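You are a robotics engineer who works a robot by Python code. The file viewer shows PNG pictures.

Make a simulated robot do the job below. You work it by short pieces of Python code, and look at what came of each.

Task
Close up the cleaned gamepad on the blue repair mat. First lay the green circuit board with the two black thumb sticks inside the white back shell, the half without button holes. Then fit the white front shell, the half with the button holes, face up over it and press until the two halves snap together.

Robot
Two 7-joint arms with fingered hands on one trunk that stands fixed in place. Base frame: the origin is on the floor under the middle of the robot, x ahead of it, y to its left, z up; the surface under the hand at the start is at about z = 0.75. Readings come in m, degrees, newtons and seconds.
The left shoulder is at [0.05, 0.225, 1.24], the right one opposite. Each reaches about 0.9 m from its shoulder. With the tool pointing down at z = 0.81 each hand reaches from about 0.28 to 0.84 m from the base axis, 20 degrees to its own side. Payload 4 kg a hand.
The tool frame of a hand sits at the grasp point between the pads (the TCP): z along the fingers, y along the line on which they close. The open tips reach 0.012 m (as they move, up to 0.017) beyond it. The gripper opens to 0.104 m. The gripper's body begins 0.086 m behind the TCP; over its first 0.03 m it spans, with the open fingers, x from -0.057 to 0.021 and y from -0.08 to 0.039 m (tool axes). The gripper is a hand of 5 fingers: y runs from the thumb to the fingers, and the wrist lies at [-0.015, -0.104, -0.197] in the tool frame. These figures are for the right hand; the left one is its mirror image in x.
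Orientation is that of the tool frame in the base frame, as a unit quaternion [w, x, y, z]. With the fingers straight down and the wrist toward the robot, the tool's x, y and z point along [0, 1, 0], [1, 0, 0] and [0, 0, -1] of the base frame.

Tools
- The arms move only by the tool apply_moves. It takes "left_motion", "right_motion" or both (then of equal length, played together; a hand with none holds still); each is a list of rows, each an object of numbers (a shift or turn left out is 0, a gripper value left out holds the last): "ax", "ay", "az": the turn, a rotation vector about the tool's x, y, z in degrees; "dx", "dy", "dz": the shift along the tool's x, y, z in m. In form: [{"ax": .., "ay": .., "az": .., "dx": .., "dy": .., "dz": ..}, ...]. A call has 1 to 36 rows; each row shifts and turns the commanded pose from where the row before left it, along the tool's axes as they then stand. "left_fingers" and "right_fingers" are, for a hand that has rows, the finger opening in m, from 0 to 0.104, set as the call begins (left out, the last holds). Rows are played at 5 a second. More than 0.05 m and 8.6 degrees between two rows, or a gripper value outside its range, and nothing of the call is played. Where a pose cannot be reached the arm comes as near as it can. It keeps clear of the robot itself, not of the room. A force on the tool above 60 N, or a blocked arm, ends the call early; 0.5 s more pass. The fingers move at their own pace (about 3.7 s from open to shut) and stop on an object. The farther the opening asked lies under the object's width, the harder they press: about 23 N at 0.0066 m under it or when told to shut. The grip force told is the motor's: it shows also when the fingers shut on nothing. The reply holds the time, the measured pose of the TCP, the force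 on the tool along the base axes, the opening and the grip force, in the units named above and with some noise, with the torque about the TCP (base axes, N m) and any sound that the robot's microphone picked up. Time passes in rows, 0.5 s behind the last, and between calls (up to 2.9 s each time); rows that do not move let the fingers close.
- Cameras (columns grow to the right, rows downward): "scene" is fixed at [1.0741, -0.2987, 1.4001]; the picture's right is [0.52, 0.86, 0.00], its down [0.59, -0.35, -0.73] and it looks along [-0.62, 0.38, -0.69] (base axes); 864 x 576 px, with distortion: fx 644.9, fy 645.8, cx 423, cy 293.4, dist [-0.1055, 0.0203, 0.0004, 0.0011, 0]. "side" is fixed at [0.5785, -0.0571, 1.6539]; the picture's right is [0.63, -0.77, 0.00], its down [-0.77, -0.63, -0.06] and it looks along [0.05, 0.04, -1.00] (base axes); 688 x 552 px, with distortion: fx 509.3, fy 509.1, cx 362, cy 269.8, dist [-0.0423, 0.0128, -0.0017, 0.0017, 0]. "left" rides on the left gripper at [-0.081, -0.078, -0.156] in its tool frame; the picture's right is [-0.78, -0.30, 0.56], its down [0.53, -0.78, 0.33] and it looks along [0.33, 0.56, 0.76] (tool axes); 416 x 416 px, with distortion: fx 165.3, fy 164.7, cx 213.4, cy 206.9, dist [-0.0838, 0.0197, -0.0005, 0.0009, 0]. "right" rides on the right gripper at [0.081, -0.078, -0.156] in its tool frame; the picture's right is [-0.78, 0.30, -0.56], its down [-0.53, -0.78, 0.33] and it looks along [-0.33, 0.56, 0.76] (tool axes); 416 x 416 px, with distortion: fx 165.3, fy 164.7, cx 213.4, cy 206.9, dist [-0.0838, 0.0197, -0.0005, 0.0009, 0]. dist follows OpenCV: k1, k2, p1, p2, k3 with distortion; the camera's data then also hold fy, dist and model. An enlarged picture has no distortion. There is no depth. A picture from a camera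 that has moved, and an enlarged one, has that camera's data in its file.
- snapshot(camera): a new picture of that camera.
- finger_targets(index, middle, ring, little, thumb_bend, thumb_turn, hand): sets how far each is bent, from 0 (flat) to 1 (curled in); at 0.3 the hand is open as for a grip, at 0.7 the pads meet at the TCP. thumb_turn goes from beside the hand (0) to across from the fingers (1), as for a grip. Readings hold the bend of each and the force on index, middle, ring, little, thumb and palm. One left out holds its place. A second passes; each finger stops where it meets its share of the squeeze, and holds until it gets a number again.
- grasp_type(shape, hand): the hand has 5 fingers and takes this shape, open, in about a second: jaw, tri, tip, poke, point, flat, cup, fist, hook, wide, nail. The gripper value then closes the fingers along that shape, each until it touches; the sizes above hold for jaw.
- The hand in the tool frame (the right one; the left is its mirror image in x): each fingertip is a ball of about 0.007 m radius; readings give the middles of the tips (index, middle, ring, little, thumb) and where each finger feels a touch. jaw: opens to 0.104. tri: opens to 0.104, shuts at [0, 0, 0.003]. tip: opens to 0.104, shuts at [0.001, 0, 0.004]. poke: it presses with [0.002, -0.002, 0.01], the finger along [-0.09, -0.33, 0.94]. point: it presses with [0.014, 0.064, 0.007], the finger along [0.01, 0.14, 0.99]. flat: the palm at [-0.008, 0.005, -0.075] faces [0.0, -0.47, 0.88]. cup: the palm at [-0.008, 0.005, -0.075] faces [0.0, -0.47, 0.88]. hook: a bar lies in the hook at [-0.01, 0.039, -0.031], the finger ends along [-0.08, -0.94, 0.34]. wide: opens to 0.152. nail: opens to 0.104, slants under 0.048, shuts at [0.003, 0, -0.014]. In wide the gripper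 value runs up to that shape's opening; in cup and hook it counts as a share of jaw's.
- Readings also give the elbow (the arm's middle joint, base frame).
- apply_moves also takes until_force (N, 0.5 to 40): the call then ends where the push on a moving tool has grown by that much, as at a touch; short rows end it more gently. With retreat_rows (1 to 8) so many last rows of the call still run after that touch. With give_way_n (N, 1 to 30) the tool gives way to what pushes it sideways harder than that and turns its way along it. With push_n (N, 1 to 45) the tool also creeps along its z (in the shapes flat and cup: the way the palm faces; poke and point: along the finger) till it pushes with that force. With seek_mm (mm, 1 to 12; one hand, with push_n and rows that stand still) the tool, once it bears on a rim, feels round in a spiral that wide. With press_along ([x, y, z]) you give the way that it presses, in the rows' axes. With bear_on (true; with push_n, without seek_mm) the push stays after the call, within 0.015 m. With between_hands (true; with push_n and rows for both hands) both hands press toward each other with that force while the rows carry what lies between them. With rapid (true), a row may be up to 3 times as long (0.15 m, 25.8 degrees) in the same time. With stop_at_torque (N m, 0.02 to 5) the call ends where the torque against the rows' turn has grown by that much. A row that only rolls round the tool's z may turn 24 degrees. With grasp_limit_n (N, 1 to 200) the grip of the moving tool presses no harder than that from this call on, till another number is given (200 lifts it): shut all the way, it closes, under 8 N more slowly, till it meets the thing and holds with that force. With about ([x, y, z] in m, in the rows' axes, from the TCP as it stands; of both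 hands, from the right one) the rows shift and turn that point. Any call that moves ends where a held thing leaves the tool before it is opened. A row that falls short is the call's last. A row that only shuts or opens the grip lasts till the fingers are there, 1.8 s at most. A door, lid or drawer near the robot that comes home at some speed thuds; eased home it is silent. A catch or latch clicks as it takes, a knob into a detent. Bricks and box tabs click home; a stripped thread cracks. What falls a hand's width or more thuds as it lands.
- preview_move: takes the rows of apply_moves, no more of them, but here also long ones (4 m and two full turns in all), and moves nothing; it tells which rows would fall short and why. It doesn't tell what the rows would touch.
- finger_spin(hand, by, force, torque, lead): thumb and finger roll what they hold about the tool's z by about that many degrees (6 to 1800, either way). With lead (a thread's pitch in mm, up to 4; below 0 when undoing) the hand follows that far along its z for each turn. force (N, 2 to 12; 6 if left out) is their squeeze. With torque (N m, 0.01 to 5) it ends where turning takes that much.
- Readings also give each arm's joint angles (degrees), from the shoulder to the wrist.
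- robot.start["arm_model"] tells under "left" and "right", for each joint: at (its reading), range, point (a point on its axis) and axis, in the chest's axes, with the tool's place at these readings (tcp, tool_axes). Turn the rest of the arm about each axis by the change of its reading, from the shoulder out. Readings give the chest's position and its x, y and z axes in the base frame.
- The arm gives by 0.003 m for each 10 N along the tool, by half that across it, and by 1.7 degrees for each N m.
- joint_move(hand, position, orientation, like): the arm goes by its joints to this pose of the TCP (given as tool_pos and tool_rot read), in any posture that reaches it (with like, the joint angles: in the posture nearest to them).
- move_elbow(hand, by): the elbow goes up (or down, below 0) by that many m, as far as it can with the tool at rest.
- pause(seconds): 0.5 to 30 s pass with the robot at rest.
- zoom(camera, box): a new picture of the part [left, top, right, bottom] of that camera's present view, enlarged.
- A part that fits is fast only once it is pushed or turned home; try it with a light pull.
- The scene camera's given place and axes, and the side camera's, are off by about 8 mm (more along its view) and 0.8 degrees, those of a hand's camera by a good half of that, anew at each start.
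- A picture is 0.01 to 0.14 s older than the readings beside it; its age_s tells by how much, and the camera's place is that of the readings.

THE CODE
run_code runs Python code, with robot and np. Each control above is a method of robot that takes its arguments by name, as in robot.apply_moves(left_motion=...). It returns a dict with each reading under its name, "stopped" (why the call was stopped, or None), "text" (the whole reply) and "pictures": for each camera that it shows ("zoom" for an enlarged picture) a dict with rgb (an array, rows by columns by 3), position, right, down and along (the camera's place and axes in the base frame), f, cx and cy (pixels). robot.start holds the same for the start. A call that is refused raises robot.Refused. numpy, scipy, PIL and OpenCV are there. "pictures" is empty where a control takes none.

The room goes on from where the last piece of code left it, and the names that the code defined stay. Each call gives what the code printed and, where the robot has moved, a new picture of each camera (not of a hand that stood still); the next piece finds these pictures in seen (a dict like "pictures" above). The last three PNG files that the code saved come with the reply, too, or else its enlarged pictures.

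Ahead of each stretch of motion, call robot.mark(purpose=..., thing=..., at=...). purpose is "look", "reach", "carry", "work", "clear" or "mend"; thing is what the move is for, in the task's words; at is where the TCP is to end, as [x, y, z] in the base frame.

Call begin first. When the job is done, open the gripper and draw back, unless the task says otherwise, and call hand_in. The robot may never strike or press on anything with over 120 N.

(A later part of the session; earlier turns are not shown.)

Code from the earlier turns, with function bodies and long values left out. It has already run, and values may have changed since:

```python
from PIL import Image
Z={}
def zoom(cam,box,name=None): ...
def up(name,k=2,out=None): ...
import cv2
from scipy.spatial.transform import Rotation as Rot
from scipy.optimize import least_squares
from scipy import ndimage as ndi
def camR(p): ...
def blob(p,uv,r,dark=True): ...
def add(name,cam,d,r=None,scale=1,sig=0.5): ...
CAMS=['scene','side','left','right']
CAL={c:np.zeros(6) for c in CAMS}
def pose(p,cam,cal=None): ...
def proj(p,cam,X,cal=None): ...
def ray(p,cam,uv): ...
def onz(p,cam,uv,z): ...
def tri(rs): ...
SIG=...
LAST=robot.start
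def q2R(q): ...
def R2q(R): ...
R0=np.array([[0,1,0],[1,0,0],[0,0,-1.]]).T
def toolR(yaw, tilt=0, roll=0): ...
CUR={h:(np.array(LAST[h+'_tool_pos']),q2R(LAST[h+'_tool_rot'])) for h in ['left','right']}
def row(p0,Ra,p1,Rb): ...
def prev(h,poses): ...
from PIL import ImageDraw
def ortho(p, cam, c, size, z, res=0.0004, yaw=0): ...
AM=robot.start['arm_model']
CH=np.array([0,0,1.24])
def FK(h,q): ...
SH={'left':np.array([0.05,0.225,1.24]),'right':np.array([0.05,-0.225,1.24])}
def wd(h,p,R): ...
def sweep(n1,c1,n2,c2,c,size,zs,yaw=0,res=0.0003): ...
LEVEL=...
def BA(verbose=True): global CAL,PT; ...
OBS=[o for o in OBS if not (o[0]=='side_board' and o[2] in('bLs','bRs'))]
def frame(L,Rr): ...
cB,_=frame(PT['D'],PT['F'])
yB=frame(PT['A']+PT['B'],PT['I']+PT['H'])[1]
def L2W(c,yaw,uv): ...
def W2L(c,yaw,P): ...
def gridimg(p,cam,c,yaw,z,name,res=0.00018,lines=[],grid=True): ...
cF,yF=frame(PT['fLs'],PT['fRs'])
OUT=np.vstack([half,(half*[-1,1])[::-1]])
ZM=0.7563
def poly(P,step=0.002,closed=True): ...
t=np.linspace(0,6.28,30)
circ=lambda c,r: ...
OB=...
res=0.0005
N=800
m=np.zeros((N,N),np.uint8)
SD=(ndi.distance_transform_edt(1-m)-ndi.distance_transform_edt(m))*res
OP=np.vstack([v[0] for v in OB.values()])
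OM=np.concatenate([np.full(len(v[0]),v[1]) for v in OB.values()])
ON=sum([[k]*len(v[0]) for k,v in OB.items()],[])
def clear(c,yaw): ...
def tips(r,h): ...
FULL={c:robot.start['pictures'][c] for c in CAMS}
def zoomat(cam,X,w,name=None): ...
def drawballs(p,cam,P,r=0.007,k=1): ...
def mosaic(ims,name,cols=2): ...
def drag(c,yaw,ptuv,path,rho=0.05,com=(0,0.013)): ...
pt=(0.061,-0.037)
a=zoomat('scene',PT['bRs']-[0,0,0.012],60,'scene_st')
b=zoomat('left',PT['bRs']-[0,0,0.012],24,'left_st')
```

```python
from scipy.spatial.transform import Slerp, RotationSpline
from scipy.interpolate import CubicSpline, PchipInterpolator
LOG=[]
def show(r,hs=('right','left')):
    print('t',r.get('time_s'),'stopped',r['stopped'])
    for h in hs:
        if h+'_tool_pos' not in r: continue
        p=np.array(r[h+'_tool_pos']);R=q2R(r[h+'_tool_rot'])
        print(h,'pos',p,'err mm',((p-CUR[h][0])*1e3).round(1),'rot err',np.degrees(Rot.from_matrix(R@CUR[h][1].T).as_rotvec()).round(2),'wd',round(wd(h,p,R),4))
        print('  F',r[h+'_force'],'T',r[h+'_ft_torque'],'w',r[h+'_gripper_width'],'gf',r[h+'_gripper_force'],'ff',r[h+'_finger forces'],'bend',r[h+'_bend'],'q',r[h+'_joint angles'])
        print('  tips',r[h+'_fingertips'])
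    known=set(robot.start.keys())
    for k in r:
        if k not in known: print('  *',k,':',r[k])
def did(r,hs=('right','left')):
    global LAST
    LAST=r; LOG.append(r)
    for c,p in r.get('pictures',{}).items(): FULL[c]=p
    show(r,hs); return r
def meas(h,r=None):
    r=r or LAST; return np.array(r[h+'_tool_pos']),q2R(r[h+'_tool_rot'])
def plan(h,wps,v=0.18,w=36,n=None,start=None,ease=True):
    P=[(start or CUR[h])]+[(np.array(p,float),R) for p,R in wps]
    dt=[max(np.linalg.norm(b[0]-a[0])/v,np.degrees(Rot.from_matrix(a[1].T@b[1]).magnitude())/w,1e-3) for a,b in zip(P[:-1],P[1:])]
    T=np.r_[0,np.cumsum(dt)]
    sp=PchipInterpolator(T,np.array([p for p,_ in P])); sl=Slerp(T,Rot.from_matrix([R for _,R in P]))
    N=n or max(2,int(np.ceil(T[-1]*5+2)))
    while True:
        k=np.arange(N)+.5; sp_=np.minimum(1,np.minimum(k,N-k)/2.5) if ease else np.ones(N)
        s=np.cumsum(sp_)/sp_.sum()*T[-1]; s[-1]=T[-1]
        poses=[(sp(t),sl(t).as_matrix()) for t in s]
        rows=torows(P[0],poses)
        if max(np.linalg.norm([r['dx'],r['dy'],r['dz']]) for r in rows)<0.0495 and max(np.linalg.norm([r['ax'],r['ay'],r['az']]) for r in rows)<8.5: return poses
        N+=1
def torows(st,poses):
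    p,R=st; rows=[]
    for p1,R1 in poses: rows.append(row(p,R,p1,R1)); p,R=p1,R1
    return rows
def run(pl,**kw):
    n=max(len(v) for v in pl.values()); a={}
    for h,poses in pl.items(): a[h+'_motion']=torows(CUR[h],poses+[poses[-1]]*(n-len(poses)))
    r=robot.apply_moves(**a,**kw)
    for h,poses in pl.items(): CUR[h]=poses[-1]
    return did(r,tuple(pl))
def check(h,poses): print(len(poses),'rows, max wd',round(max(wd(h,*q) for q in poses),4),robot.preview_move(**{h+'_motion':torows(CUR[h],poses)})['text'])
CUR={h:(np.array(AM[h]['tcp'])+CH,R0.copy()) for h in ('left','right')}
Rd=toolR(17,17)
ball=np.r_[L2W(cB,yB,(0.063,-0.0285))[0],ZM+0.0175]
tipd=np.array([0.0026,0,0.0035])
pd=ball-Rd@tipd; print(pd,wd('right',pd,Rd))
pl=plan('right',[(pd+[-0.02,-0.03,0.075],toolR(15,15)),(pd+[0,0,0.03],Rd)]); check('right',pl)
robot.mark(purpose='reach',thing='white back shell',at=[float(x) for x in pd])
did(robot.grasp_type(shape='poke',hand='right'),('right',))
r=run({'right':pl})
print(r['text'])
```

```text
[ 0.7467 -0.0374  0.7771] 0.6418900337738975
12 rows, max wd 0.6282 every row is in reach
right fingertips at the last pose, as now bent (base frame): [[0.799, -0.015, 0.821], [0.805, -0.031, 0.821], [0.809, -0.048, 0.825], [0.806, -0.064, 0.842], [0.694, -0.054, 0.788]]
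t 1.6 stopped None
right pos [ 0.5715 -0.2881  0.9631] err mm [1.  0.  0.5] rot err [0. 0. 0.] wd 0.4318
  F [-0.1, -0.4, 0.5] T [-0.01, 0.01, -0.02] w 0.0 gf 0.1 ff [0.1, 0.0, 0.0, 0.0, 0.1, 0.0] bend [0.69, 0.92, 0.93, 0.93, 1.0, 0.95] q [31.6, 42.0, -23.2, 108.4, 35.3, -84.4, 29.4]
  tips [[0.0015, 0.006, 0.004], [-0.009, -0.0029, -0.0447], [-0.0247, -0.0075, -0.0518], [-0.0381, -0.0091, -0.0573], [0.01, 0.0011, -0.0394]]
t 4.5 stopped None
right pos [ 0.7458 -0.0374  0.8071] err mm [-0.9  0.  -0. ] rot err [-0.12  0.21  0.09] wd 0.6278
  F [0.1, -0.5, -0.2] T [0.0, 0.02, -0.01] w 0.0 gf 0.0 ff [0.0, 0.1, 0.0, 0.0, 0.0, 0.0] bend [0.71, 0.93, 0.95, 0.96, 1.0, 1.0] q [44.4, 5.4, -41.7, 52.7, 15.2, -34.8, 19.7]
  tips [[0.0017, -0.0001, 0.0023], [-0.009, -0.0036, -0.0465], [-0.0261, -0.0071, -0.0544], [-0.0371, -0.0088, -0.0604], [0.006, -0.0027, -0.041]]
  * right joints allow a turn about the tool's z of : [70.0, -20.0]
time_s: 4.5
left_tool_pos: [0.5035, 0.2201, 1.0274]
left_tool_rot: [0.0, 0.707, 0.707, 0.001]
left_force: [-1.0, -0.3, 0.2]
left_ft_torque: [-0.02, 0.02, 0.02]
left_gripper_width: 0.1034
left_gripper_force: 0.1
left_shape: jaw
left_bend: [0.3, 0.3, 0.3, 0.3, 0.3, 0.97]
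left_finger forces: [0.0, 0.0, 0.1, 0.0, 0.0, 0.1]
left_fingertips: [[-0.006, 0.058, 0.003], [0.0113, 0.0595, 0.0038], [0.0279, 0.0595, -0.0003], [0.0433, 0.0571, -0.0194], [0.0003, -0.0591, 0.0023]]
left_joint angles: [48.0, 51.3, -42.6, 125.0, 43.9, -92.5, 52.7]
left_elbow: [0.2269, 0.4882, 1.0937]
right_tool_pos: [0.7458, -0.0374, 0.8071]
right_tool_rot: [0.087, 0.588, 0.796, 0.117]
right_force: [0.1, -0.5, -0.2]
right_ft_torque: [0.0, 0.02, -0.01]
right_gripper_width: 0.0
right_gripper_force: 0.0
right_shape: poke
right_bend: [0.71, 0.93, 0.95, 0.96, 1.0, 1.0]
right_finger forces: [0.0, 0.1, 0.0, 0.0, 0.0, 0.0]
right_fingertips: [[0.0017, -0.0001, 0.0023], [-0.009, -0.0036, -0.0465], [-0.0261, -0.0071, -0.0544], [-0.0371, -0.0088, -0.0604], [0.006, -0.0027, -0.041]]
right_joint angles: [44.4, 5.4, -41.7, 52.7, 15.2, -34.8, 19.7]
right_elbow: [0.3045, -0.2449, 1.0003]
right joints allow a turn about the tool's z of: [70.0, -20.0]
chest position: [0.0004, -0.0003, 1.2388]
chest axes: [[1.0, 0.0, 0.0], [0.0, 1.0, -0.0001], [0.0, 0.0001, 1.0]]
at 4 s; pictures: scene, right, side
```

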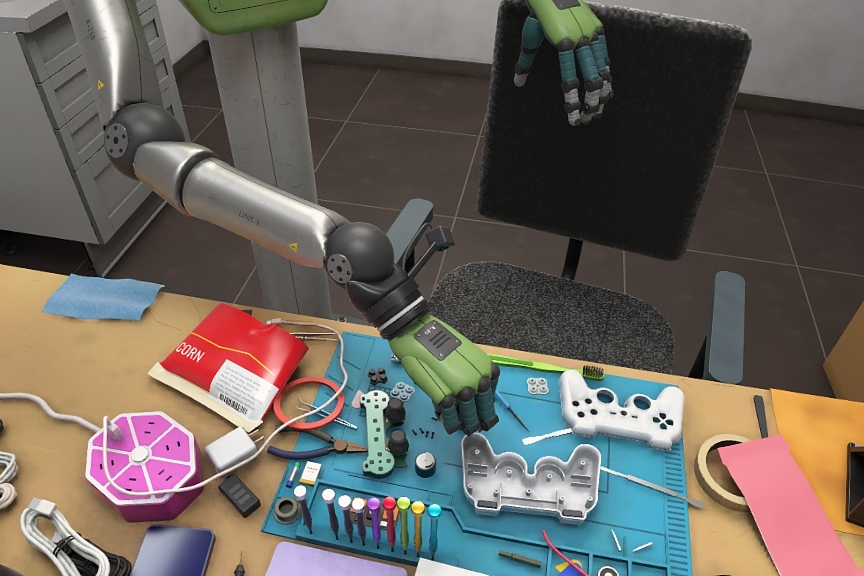

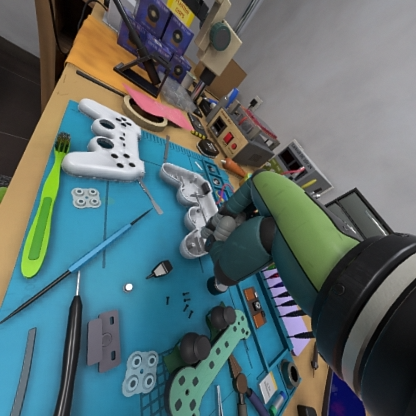

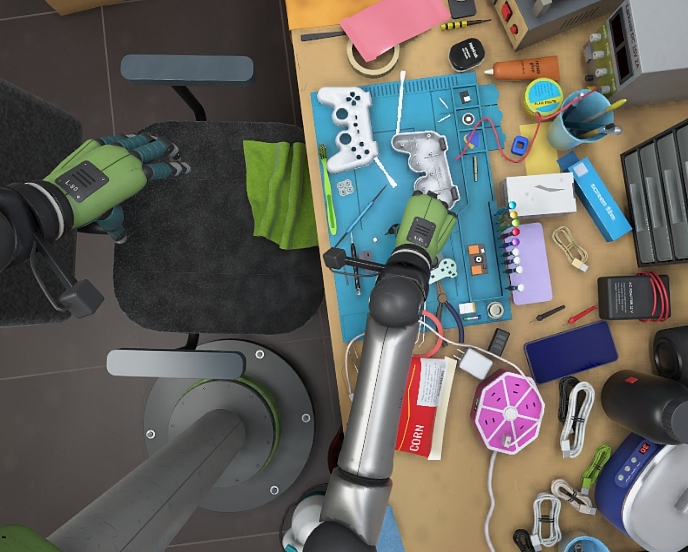

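```python
BP=['bL_back','bL_front','bL_in','bL_out','bR_back','bR_front','bR_in','bR_out','bmC','bmL','bmR']
def findpt(p,cam,X,half,res=0.00005,search=0.003,dark=True,size=None):
    im,topx=ortho(p,cam,X,(2*half,2*half),X[2],res,0)
    uv=proj(p,cam,X)[0]; H,W=p['rgb'].shape[:2]
    if not(4<uv[0]<W-4 and 4<uv[1]<H-4): return None,im
    g=im.astype(np.float32).mean(2); 
    if not dark: g=255-g
    n=g.shape[0]; s=size/res
    dog=ndi.gaussian_filter(g,s/3)-ndi.gaussian_filter(g,s/1.5)
    yy,xx=np.mgrid[:n,:n]; dog[np.hypot(yy-n/2,xx-n/2)>search/res]=1e9
    iy,ix=np.unravel_index(dog.argmin(),dog.shape); rr=np.hypot(yy-iy,xx-ix)
    lo=np.median(g[rr<s*.25]); hi=np.median(g[(rr>s*.72)&(rr<s*.9)])
    lab,_=ndi.label(g<(lo+hi)/2); mm=ndi.binary_fill_holes(lab==lab[iy,ix])
    ar=mm.sum()/(s*s)
    if hi-lo<15 or lab[iy,ix]==0 or not(0.55<ar<1.15) or rr[mm].max()>s*.85: return None,im
    cy,cx=yy[mm].mean(),xx[mm].mean()
    Y=np.array([X[0]+(n/2-cy)*res,X[1]-(cx-n/2)*res,X[2]])
    im=im.copy(); cv2.drawMarker(im,(int(cx),int(cy)),(255,0,0))
    return proj(p,cam,Y)[0],im
def autoobs(name,cam,feats,pts=None,store=True):
    out={};ims=[]
    for f in feats:
        X=(pts or PT)[f]; size=0.0055 if f[0]=='b' else 0.0022
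        uv,im=findpt(Z[name],cam,X,0.008 if f[0]=='b' else 0.005,0.0001 if f[0]=='b' else 0.0000625,search=0.003 if f[0]=='b' else 0.0025,size=size)
        ims.append(im)
        if uv is not None:
            out[f]=uv
            if store: OBS.append((name,cam,f,uv,0.5))
    print(name,{k:(v-proj(Z[name],cam,(pts or PT)[k])[0]).round(1).tolist() for k,v in out.items()})
    return out,ims
a=zoomat('right',PT['bmR'],130,'r1_board'); b=zoomat('right',PT['D'],100,'r1_back'); c=zoomat('right',PT['fSt'],100,'r1_front')
mosaic([drawballs(q,'right',[PT[k] for k in PT],0.0008,2) for q in (a,b,c)],'m.png')
T=tips(LAST,'right')
mosaic([drawballs(zoomat('scene',T[0]+[0,0,0.02],200,'sc1_hand'),'scene',T[:1]),drawballs(zoomat('left',T[0],70,'l1_hand'),'left',T[:1],k=2),zoomat('side',T[0]+[-.03,0,0.08],150,'si1_hand')['rgb']],'m2.png')
```

```text
at 4 s; pictures: m.png, m2.png
```

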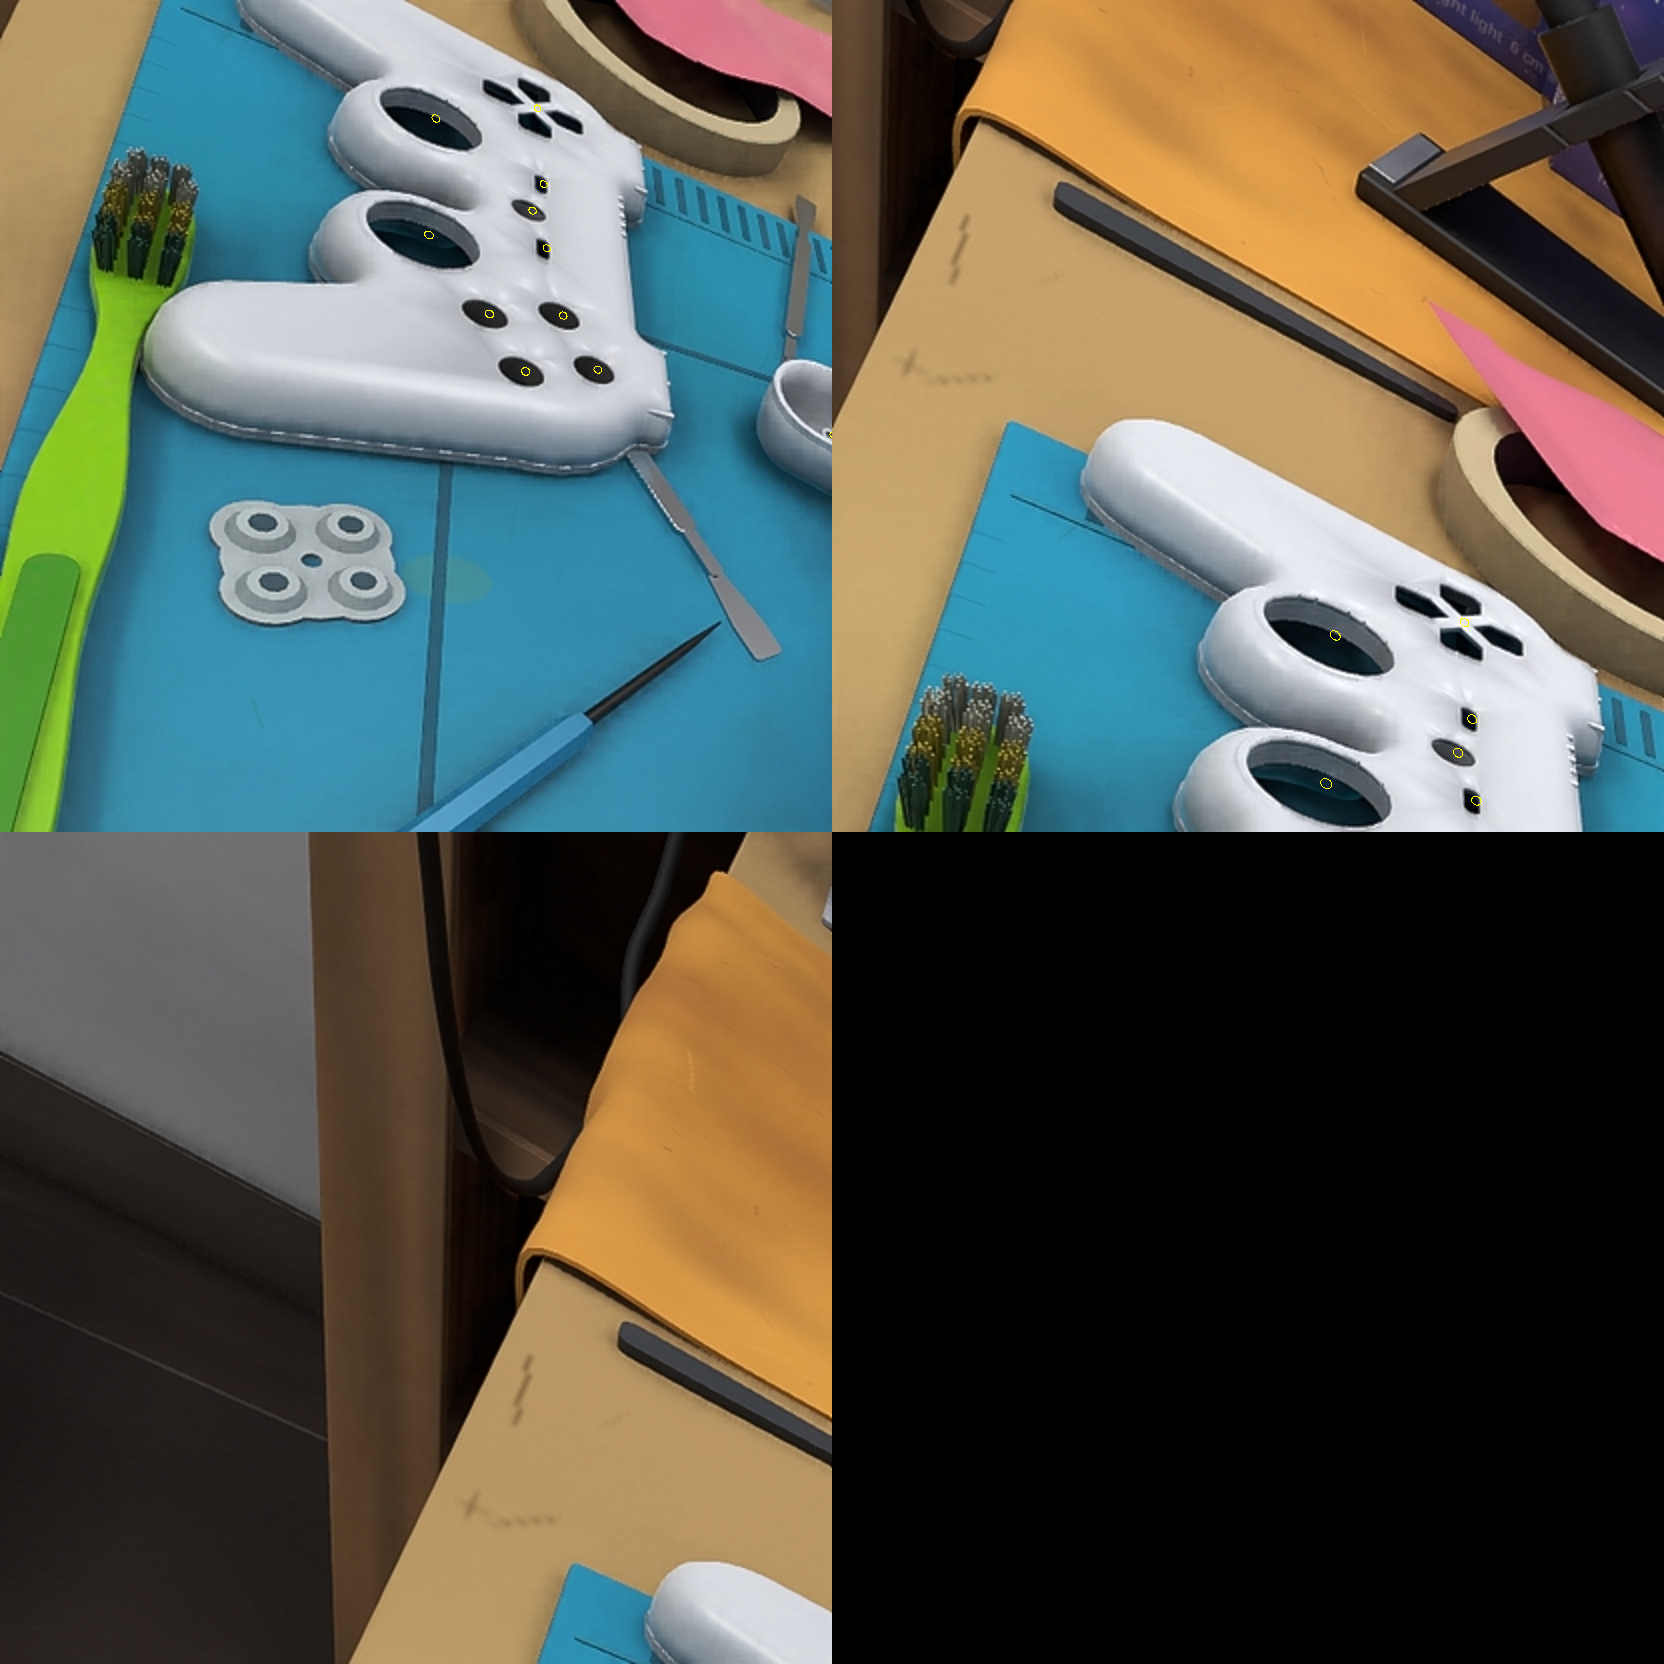

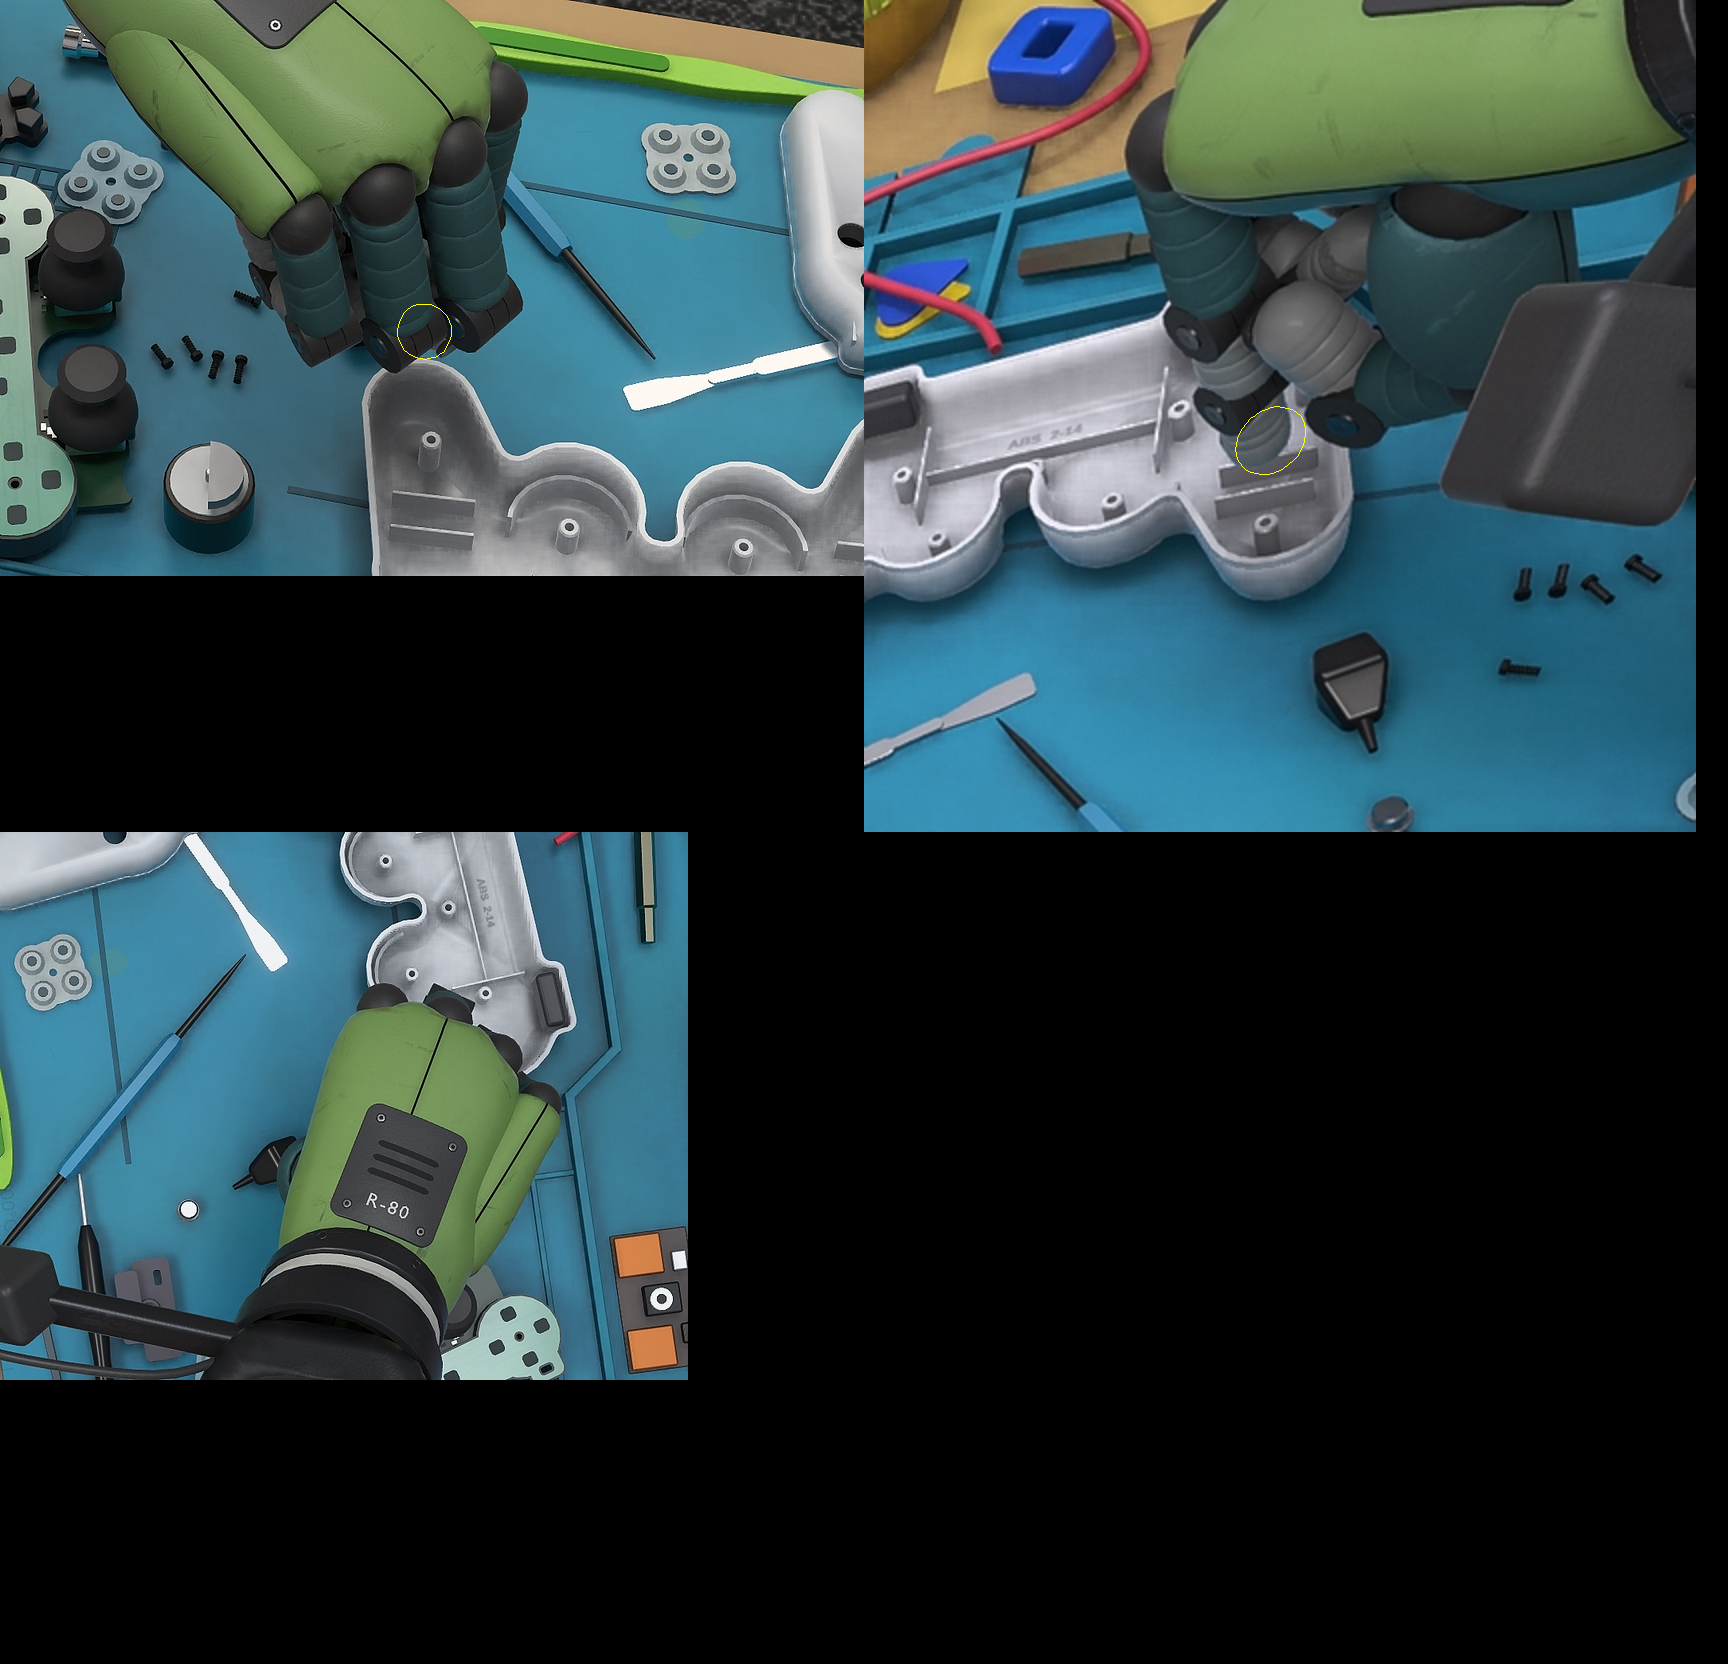

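```python
def snap(*cs):
    for c in cs or ('left','right'): FULL[c]=robot.snapshot(camera=c)['pictures'][c]
Z['r1_f']=Z['r1_board']
snap()
a=zoomat('right',PT['bmR'],130,'r1_board'); b=zoomat('right',PT['D'],100,'r1_back')
o,ims=autoobs('r1_board','right',BP); o,ims2=autoobs('r1_back','right',list('ABCDEFGHI'),store=False)
mosaic(ims+ims2,'m2.png',7)
add('r1_f','right',dict(fB1=(485,314),fB2=(521,372),fB3=(559,316),fB4=(594,370)),None,2)
OBS=OBS[:-4]
for f in ['fB1','fB2','fB3','fB4','fPS']:
    uv=proj(Z['r1_f'],'right',PT[f])[0]; u2,ok=blob(Z['r1_f'],uv-[2,0],15); print(f,u2-uv,ok)
    if ok: OBS.append(('r1_f','right',f,u2,0.7))
mosaic([drawballs(q,'right',[PT[k] for k in PT],0.0008,2) for q in (a,b)],'m.png')
pl_=meas('right')[0]+meas('right')[1]@np.array([-0.012,-0.005,-0.11])
zoomat('scene',pl_,144,'sc1_plate'); up('sc1_plate',1)
HP={'sc1_plate':meas('right'),'si1_hand':meas('right')}
```

```text
r1_board {'bL_front': [-2.9, -1.2], 'bL_in': [-2.9, -1.2], 'bL_out': [-2.8, -1.1], 'bR_back': [-3.2, -2.0], 'bR_front': [-3.4, -2.5], 'bR_in': [-3.2, -2.0], 'bR_out': [-3.3, -2.4], 'bmC': [-3.0, -1.5], 'bmL': [-2.9, -1.5], 'bmR': [-3.1, -1.7]}
r1_back {'A': [-2.4, -0.3], 'B': [-2.3, -0.1], 'C': [-2.3, -0.2], 'D': [-2.5, -0.3], 'E': [-2.7, -0.4], 'F': [-2.8, -0.4], 'I': [-3.0, -0.5]}
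fB1 [-2.3654 -0.0585] True
fB2 [-2.5474 -0.1606] True
fB3 [-2.2509 -0.0517] True
fB4 [-2.5506 -0.095 ] True
fPS [-2.3286 -0.3644] True
at 4 s; pictures: m2.png, m.png, sc1_plate.png
```

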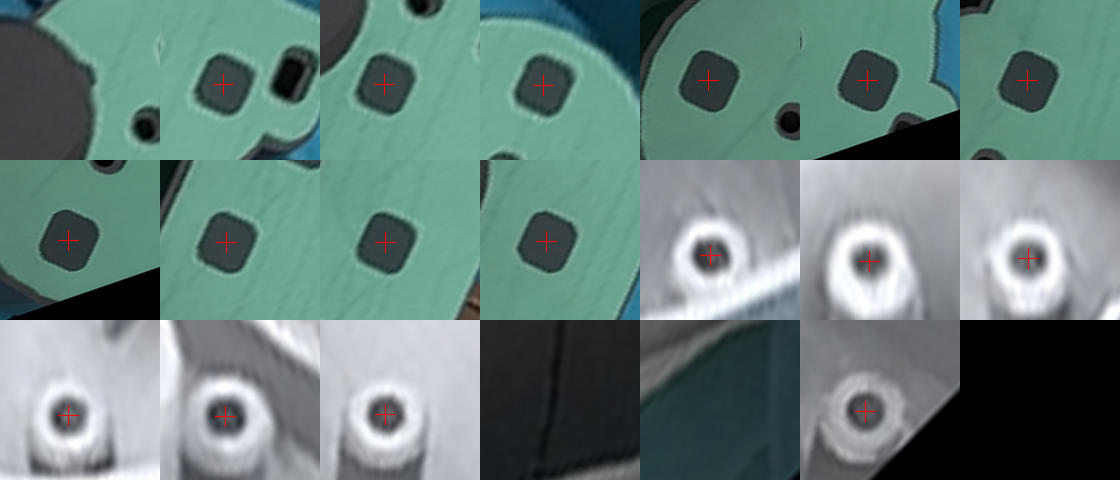

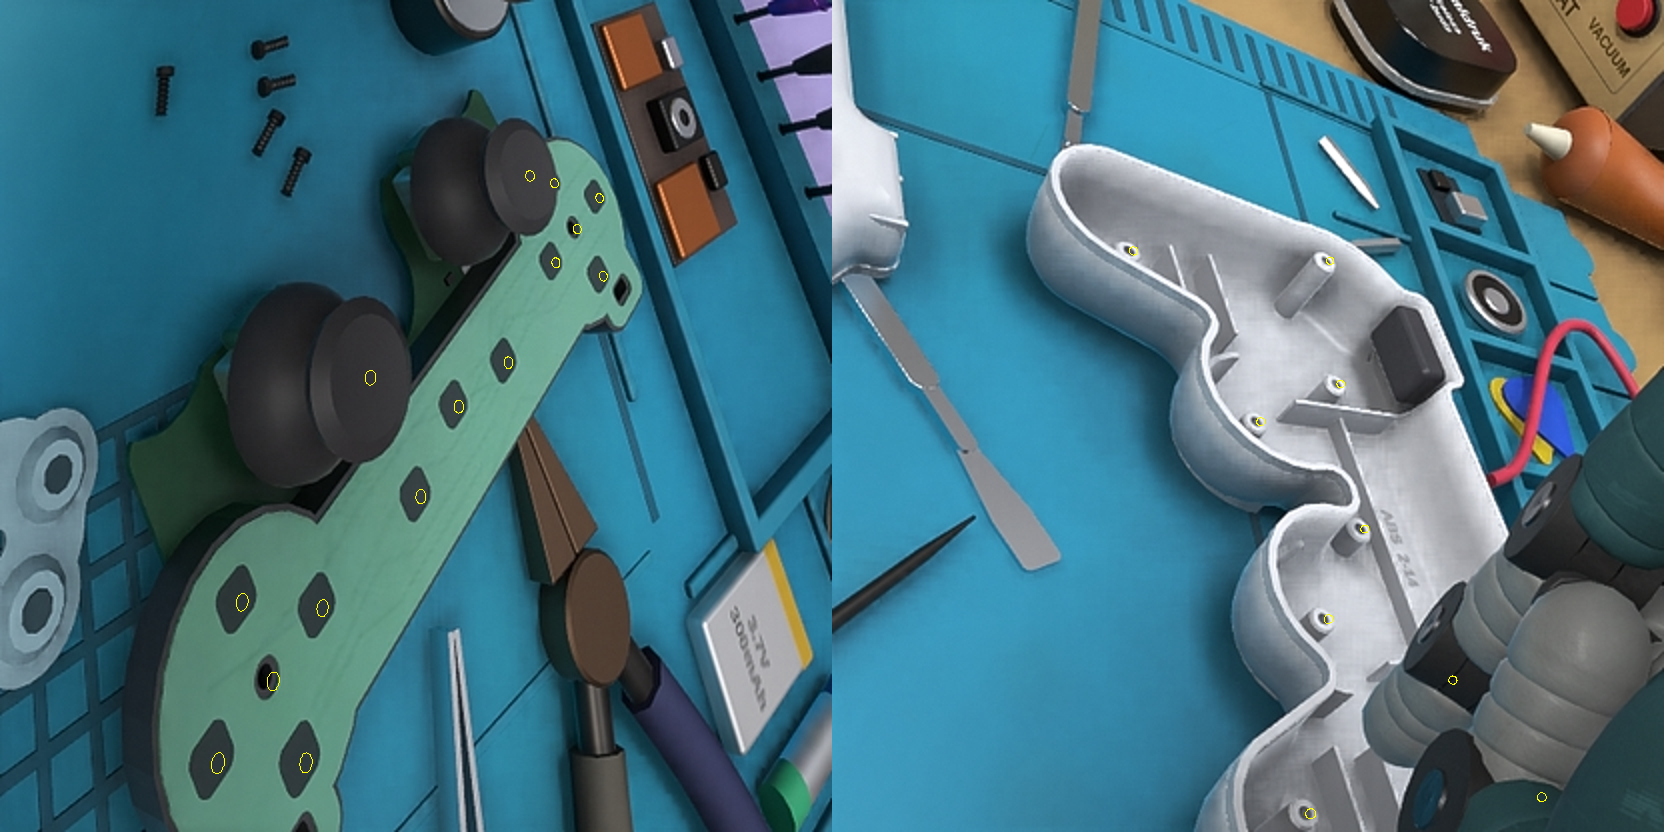

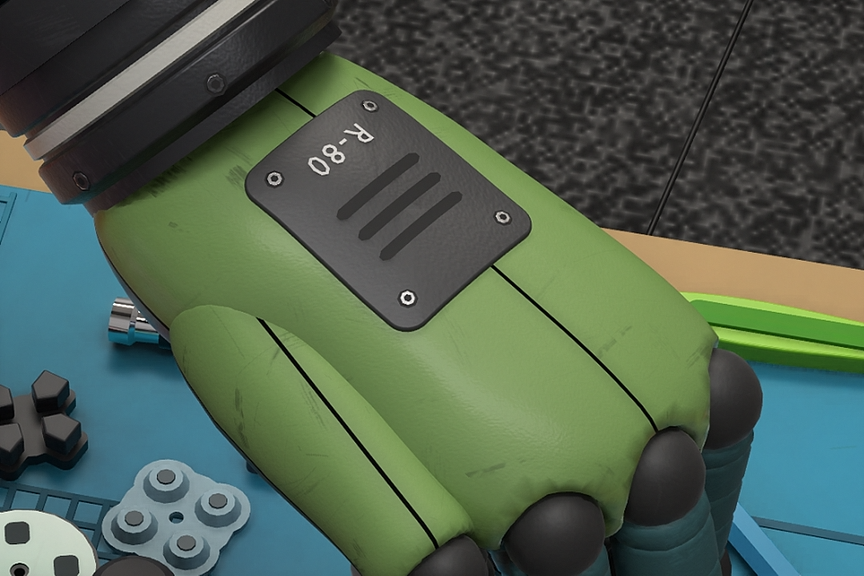

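```python
autoobs('r1_back','right',list('ABCDEFI'))
STN={'r0':('right',)+meas('right',robot.start),'l0':('left',)+meas('left',robot.start),'r1':('right',)+meas('right')}
PIC2ST={'right_board':'r0','right_back':'r0','left_back':'l0','left_board':'l0','left_front2':'l0','r1_board':'r1','r1_back':'r1','r1_f':'r1','l1_hand':'l0'}
for h in ['right','left']:
    T=tips(robot.start,h); c=(T[0]+T[4])/2
    zoomat('scene',c,160,'sc0_'+h); zoomat('side',c,150,'si0_'+h)
TOBS=[] # pic, cam, station, feature or tool xyz, uv, sigma px
def tadd(n,cam,st,d,s=0.8):
    for f,uv in d.items(): TOBS.append((n,cam,st,f,np.array(uv,float),s))
tadd('si1_hand','side','r1',dict(p1=(381,286),p2=(452,315),p3=(347,371),p4=(420,400)))
tadd('sc1_plate','scene','r1',dict(p1=(503,217),p2=(407,298),p3=(370,105),p4=(274,178)))
tadd('si0_right','side','r0',dict(p1=(471,393),p2=(548,457),p3=(420,498)))
tadd('si0_left','side','l0',dict(p1=(118,170),p2=(35,100)))
ft=lambda r,h,i: np.array(r[h+'_fingertips'][i])
S0=robot.start
TOBS+=[('sc0_right','scene','r0',ft(S0,'right',0),np.array([560,479.]),7),('sc0_right','scene','r0',ft(S0,'right',1),np.array([463,520.]),7),
 ('sc0_left','scene','l0',ft(S0,'left',0),np.array([580,401.]),6),('sc0_left','scene','l0',ft(S0,'left',4),np.array([296,199.]),6),
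 ('l1_hand','left','r1',ft(LAST,'right',0),np.array([(1259-864)/2,438/2]),4)]
def BA(verbose=True):
    global CAL,PT,TP,SC
    fs=sorted({o[2] for o in OBS}); fs=[f for f in fs if len({o[0] for o in OBS if o[2]==f})>=2]
    X0=np.array([tri([ray(Z[o[0]],o[1],o[3]) for o in OBS if o[2]==f]) for f in fs])
    groups={}
    for o in OBS:
        if o[2] in fs: groups.setdefault((o[0],o[1]),[]).append((fs.index(o[2]),o[3],o[4]))
    G={k:(np.array([a[0] for a in v]),np.array([a[1] for a in v]),np.array([a[2] for a in v])) for k,v in groups.items()}
    LV=[[fs.index(f) for f in g] for g in LEVEL]; sts=list(STN); tf=['p1','p2','p3','p4']; ns=6*len(sts)
    def unpack(x): return {c:x[6*i:6*i+6] for i,c in enumerate(CAMS)},dict(zip(sts,x[24:24+ns].reshape(-1,6))),dict(zip(tf,x[24+ns:36+ns].reshape(-1,3))),x[36+ns:].reshape(-1,3)
    def res(x,show=False):
        cal,sc,tp,X=unpack(x)
        Rs={s:Rot.from_rotvec(sc[s][3:]).as_matrix() for s in sts}
        def pr(n,c,X):
            if n in PIC2ST:
                s=PIC2ST[n]; X=(X-STN[s][1]-sc[s][:3])@Rs[s]+STN[s][1]
            return proj(Z[n],c,X,cal)
        r=[cal[c]/SIG[c] for c in CAMS]+[sc[s]/([0.0004]*3+[0.0012]*3) for s in sts]
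        for (n,c),(idx,uv,s) in G.items():
            e=pr(n,c,X[idx])-uv
            if show: print(n,'rms px',np.sqrt((e**2).mean()).round(2),end='; ')
            r.append((e/s[:,None]).ravel())
        for n,c,s,f,uv,sg in TOBS:
            h,p,R=STN[s]; Y=tp[f]*([-1,1,1] if h=='left' else 1) if isinstance(f,str) else f
            e=pr(n,c,(p+sc[s][:3]+Rs[s]@R@Y)[None])[0]-uv
            if show: print(n,f,e.round(1),end='; ')
            r.append(e/sg)
        for g in LV: r.append((X[g,2]-X[g,2].mean())/0.00005)
        return np.concatenate(r)
    x0=np.concatenate([CAL[c] for c in CAMS]+[np.zeros(ns),np.tile([-0.01,-0.005,-0.11],4),X0.ravel()])
    s=least_squares(res,x0,x_scale=0.001,loss='soft_l1',f_scale=2,max_nfev=25)
    res(s.x,verbose); CAL,SC,TP,X=unpack(s.x); PT=dict(zip(fs,X))
    cov=np.linalg.inv(s.jac.T@s.jac); print('\nsd pt0',np.sqrt(np.diag(cov))[36+ns:39+ns])
    for c in CAMS: print(c,CAL[c][:3],np.degrees(CAL[c][3:]))
    for k in sts: print(k,SC[k][:3]*1e3,np.degrees(SC[k][3:]))
import time; t0=time.time(); BA(); print(time.time()-t0,TP)
for k in 'D F I bmC bRs fRs fX fB1'.split(): print(k,PT[k])
```

```text
r1_back {'A': [-2.4, -0.3], 'B': [-2.3, -0.1], 'C': [-2.3, -0.2], 'D': [-2.5, -0.3], 'E': [-2.7, -0.4], 'F': [-2.8, -0.4], 'I': [-3.0, -0.5]}
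side_back rms px 0.25; scene_back rms px 0.15; right_back rms px 0.3; left_back rms px 0.17; side_board rms px 0.22; scene_board rms px 0.15; right_board rms px 0.27; left_board rms px 0.18; side_front rms px 0.34; scene_front rms px 0.24; left_front2 rms px 0.31; r1_board rms px 0.09; r1_f rms px 0.12; r1_back rms px 0.16; si1_hand p1 [-4.3  0.3]; si1_hand p2 [-2.9  0.6]; si1_hand p3 [-0.5  0.3]; si1_hand p4 [-12.4 -13.4]; sc1_plate p1 [-1.9 -0.1]; sc1_plate p2 [-1.6 -0.2]; sc1_plate p3 [-1.8 25.8]; sc1_plate p4 [29.1  9.2]; si0_right p1 [ 1.4 -1. ]; si0_right p2 [ 2.9 -0.9]; si0_right p3 [-0.7 -3.1]; si0_left p1 [ 0.6 -0.2]; si0_left p2 [0.9 0.1]; sc0_right [0.0068 0.0582 0.0027] [-11.4 -21.2]; sc0_right [-0.0109  0.0588  0.0037] [-12.9 -18.1]; sc0_left [-0.006  0.058  0.003] [ 0.6 -8.9]; sc0_left [ 0.0003 -0.0591  0.0023] [  0.5 -10.1]; l1_hand [ 0.0017 -0.0001  0.0023] [10.4 -3.9]; 
sd pt0 [0.0016 0.0009 0.0018]
scene [-0.0041  0.0011  0.0018] [ 0.0296 -0.0328 -0.6632]
side [-0.0039 -0.002   0.0103] [-0.5265  0.3215 -0.209 ]
left [ 0.0001 -0.0017  0.0034] [-0.2989  0.4066 -0.1089]
right [0.0016 0.0009 0.0078] [-0.4908  0.0871 -0.1163]
r0 [-0.9913  1.0506  2.401 ] [ 0.0916 -0.1093  0.0266]
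l0 [-1.5355  1.8133  0.3325] [-0.0291 -0.0168  0.0215]
r1 [-2.6595 -0.4936  4.0622] [-0.0875  0.0215 -0.0583]
3.2647972106933594 {'p1': array([ 0.0001,  0.0022, -0.1121]), 'p2': array([-0.0244,  0.0023, -0.1121]), 'p3': array([-0.0012, -0.0249, -0.1218]), 'p4': array([-0.0205, -0.0217, -0.1238])}
D [0.8222 0.0152 0.7662]
F [ 0.7947 -0.0202  0.7662]
I [ 0.756  -0.0375  0.7687]
bmC [ 0.6735 -0.121   0.7696]
bRs [ 0.6623 -0.0917  0.787 ]
fRs [0.7734 0.1399 0.7718]
fX [0.837  0.1752 0.7715]
fB1 [0.7839 0.1118 0.7725]
at 4 s; pictures: 062_zoom.png, 063_zoom.png, 064_zoom.png
```

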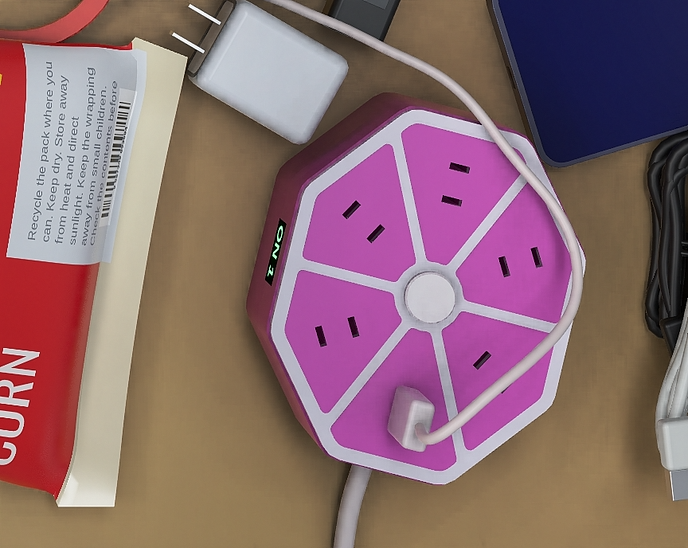

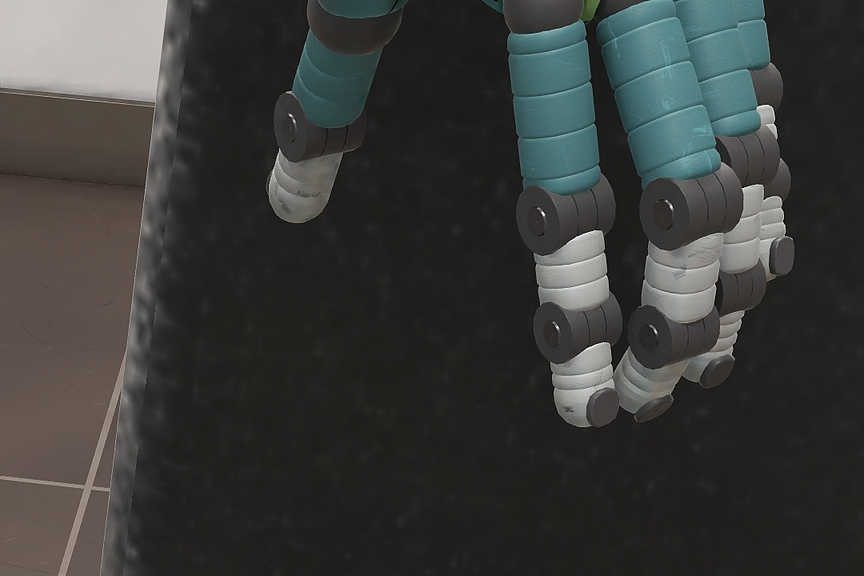

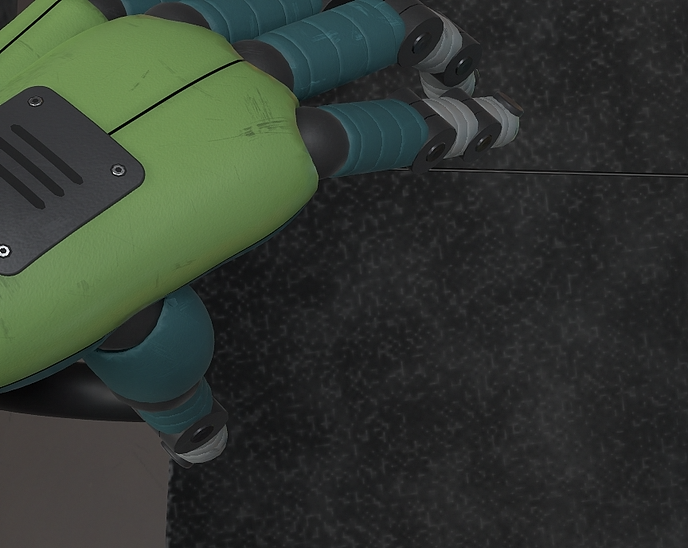

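```python
_ls=least_squares
def least_squares2(f,x0,**k):
    s=_ls(f,x0,x_scale=0.001,max_nfev=15); return _ls(f,s.x,**k)
least_squares=least_squares2
BA(); print(TP)
for k in 'D F I bmC bRs fRs fX fB1'.split(): print(k,PT[k])
```

```text
side_back rms px 0.19; scene_back rms px 0.1; right_back rms px 0.18; left_back rms px 0.13; side_board rms px 0.09; scene_board rms px 0.13; right_board rms px 0.27; left_board rms px 0.19; side_front rms px 0.51; scene_front rms px 0.23; left_front2 rms px 0.38; r1_board rms px 0.04; r1_f rms px 0.12; r1_back rms px 0.09; si1_hand p1 [-0.9 -0.1]; si1_hand p2 [-0.1  0.3]; si1_hand p3 [-0.4  0.1]; si1_hand p4 [-0.1 -0.2]; sc1_plate p1 [-0.2  0.2]; sc1_plate p2 [0.1 0. ]; sc1_plate p3 [-0.1  0.1]; sc1_plate p4 [-0.1  0. ]; si0_right p1 [ 0.  -0.1]; si0_right p2 [ 0.8 -0. ]; si0_right p3 [ 0.2 -0.1]; si0_left p1 [-0.1 -0.4]; si0_left p2 [0.1 0.5]; sc0_right [0.0068 0.0582 0.0027] [ 2.7 -3.6]; sc0_right [-0.0109  0.0588  0.0037] [ 2.1 -0.8]; sc0_left [-0.006  0.058  0.003] [2.  2.8]; sc0_left [ 0.0003 -0.0591  0.0023] [2.7 0.6]; l1_hand [ 0.0017 -0.0001  0.0023] [3.2 0.3]; 
sd pt0 [0.0009 0.0005 0.0011]
scene [-0.0049  0.0003 -0.0017] [ 0.0131 -0.0812 -0.652 ]
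side [ 0.0005 -0.0059  0.0039] [-0.8882  0.0102 -0.2064]
left [-0.0007  0.0014  0.0002] [-0.3538  0.3706 -0.1697]
right [0.0031 0.0016 0.0022] [-0.4517  0.2118 -0.2372]
r0 [-0.0301 -0.0138 -0.1743] [-0.0666 -0.0713  0.0143]
l0 [0.017  0.0575 0.0978] [-0.0173  0.0233  0.0048]
r1 [-0.0034 -0.0356  0.0798] [ 0.0248  0.1007 -0.0117]
{'p1': array([-0.0012,  0.0015, -0.1186]), 'p2': array([-0.0257,  0.0016, -0.1187]), 'p3': array([-0.0014, -0.0253, -0.1332]), 'p4': array([-0.0259, -0.0247, -0.1343])}
D [0.8218 0.0146 0.7653]
F [ 0.7942 -0.021   0.7653]
I [ 0.7553 -0.0384  0.7679]
bmC [ 0.6724 -0.1225  0.7689]
bRs [ 0.6612 -0.0929  0.7864]
fRs [0.7727 0.14   0.771 ]
fX [0.8367 0.1755 0.7706]
fB1 [0.7833 0.1117 0.7716]
at 4 s; pictures: none, as the robot has not moved
```

```python
ZM=PT['bmC'][2]-0.0139; print(ZM)
cB,_=frame(PT['D'],PT['F']); yB=frame(PT['A']+PT['B'],PT['I']+PT['H'])[1]
yP=frame(PT['bL_out'],PT['bR_out'])[1]; cP=L2W(PT['bmC'],yP,(0,-0.022))[0]
cF,yF=frame(PT['fLs'],PT['fRs'])
OP=OP+[-0.0003,-0.0009]
MB={k:np.r_[W2L(cB,yB,PT[k])[0],PT[k][2]-ZM] for k in 'ABCDEFGHI'}
MP={k:np.r_[W2L(cP,yP,PT[k])[0],PT[k][2]-ZM] for k in PT if k[0]=='b'}
MF={k:np.r_[W2L(cF,yF,PT[k])[0],PT[k][2]-ZM] for k in PT if k[0]=='f'}
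hv=lambda a: np.array([np.cos(np.radians(a)),np.sin(np.radians(a)),0])
o=drag(cB,yB,pt,[0.001*hv(115)[:2]]*25+[0.001*hv(124)[:2]]*26)
for i in range(0,52,5): print(i,o[i][0],round(o[i][1],1),clear(*o[i]))
tipd=np.array([0.002,0.0006,0.0028])
ball=np.r_[L2W(cB,yB,(0.063,-0.029))[0],ZM+0.018]
pd=ball-Rd@tipd+[0.0008,0,0]
r=run({'right':plan('right',[(pd+[0,0,0.012],Rd),(pd,Rd)],v=0.04)},until_force=4)
if not r['stopped']:
    p1=pd+0.027*hv(115); p2=p1+0.011*hv(124)
    robot.mark(purpose='work',thing='white back shell',at=[float(x) for x in p2+0.012*hv(124)])
    r=run({'right':plan('right',[(p1,Rd),(p2,Rd)],v=0.03)})
```

```text
0.7550389234148642
0 [ 0.808  -0.0032] -37.8 (np.float64(0.008558621384311845), 'spud2')
5 [ 0.8069 -0.0016] -40.3 (np.float64(0.007), 'spud2')
10 [ 0.8057 -0.0001] -42.8 (np.float64(0.0055), 'spud2')
15 [0.8044 0.0015] -45.3 (np.float64(0.004924428900898052), 'spud2')
20 [0.8029 0.0031] -47.7 (np.float64(0.003640054944640259), 'spud2')
25 [0.8013 0.0047] -50.1 (np.float64(0.00304138126514911), 'spud2')
30 [0.7989 0.0062] -52.2 (np.float64(0.00304138126514911), 'spud2')
35 [0.7963 0.0077] -54.3 (np.float64(0.00304138126514911), 'spud2')
40 [0.7937 0.0094] -56.3 (np.float64(0.0031622776601683794), 'spud2')
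45 [0.7909 0.0111] -58.3 (np.float64(0.0035355339059327377), 'spud2')
50 [0.7881 0.0128] -60.2 (np.float64(0.0022928932188134524), 'spud')
t 6.3 stopped None
right pos [ 0.7464 -0.0378  0.7777] err mm [-0.1 -0.3  2.2] rot err [-0.16  0.12 -0.09] wd 0.6414
  F [-1.1, 0.1, 0.8] T [0.03, 0.0, 0.01] w 0.0 gf 0.2 ff [0.0, 0.1, 0.0, 0.0, 0.0, 0.0] bend [0.71, 0.93, 0.95, 0.96, 1.0, 1.0] q [44.3, 3.4, -41.9, 46.0, 14.7, -29.1, 19.1]
  tips [[0.0017, -0.0001, 0.0023], [-0.009, -0.0036, -0.0465], [-0.0261, -0.0071, -0.0544], [-0.0371, -0.0088, -0.0604], [0.006, -0.0027, -0.041]]
  * right joints allow a turn about the tool's z of : [60.0, -10.0]
t 8.4 stopped None
right pos [ 0.7301 -0.0048  0.7755] err mm [ 1.2 -0.9 -0. ] rot err [ 0.01 -0.02  0.03] wd 0.6359
  F [-0.3, -0.3, 0.0] T [0.01, 0.0, -0.05] w 0.0 gf 0.1 ff [0.2, 0.1, 0.0, 0.1, 0.0, 0.0] bend [0.71, 0.93, 0.95, 0.96, 1.0, 1.0] q [41.9, 0.6, -40.8, 48.8, 7.3, -31.5, 23.7]
  tips [[0.0011, 0.0012, 0.0028], [-0.009, -0.0036, -0.0465], [-0.0261, -0.0071, -0.0544], [-0.0371, -0.0088, -0.0604], [0.006, -0.0027, -0.041]]
  * right joints allow a turn about the tool's z of : [50.0, -20.0]
at 8 s; pictures: scene, right, side
```

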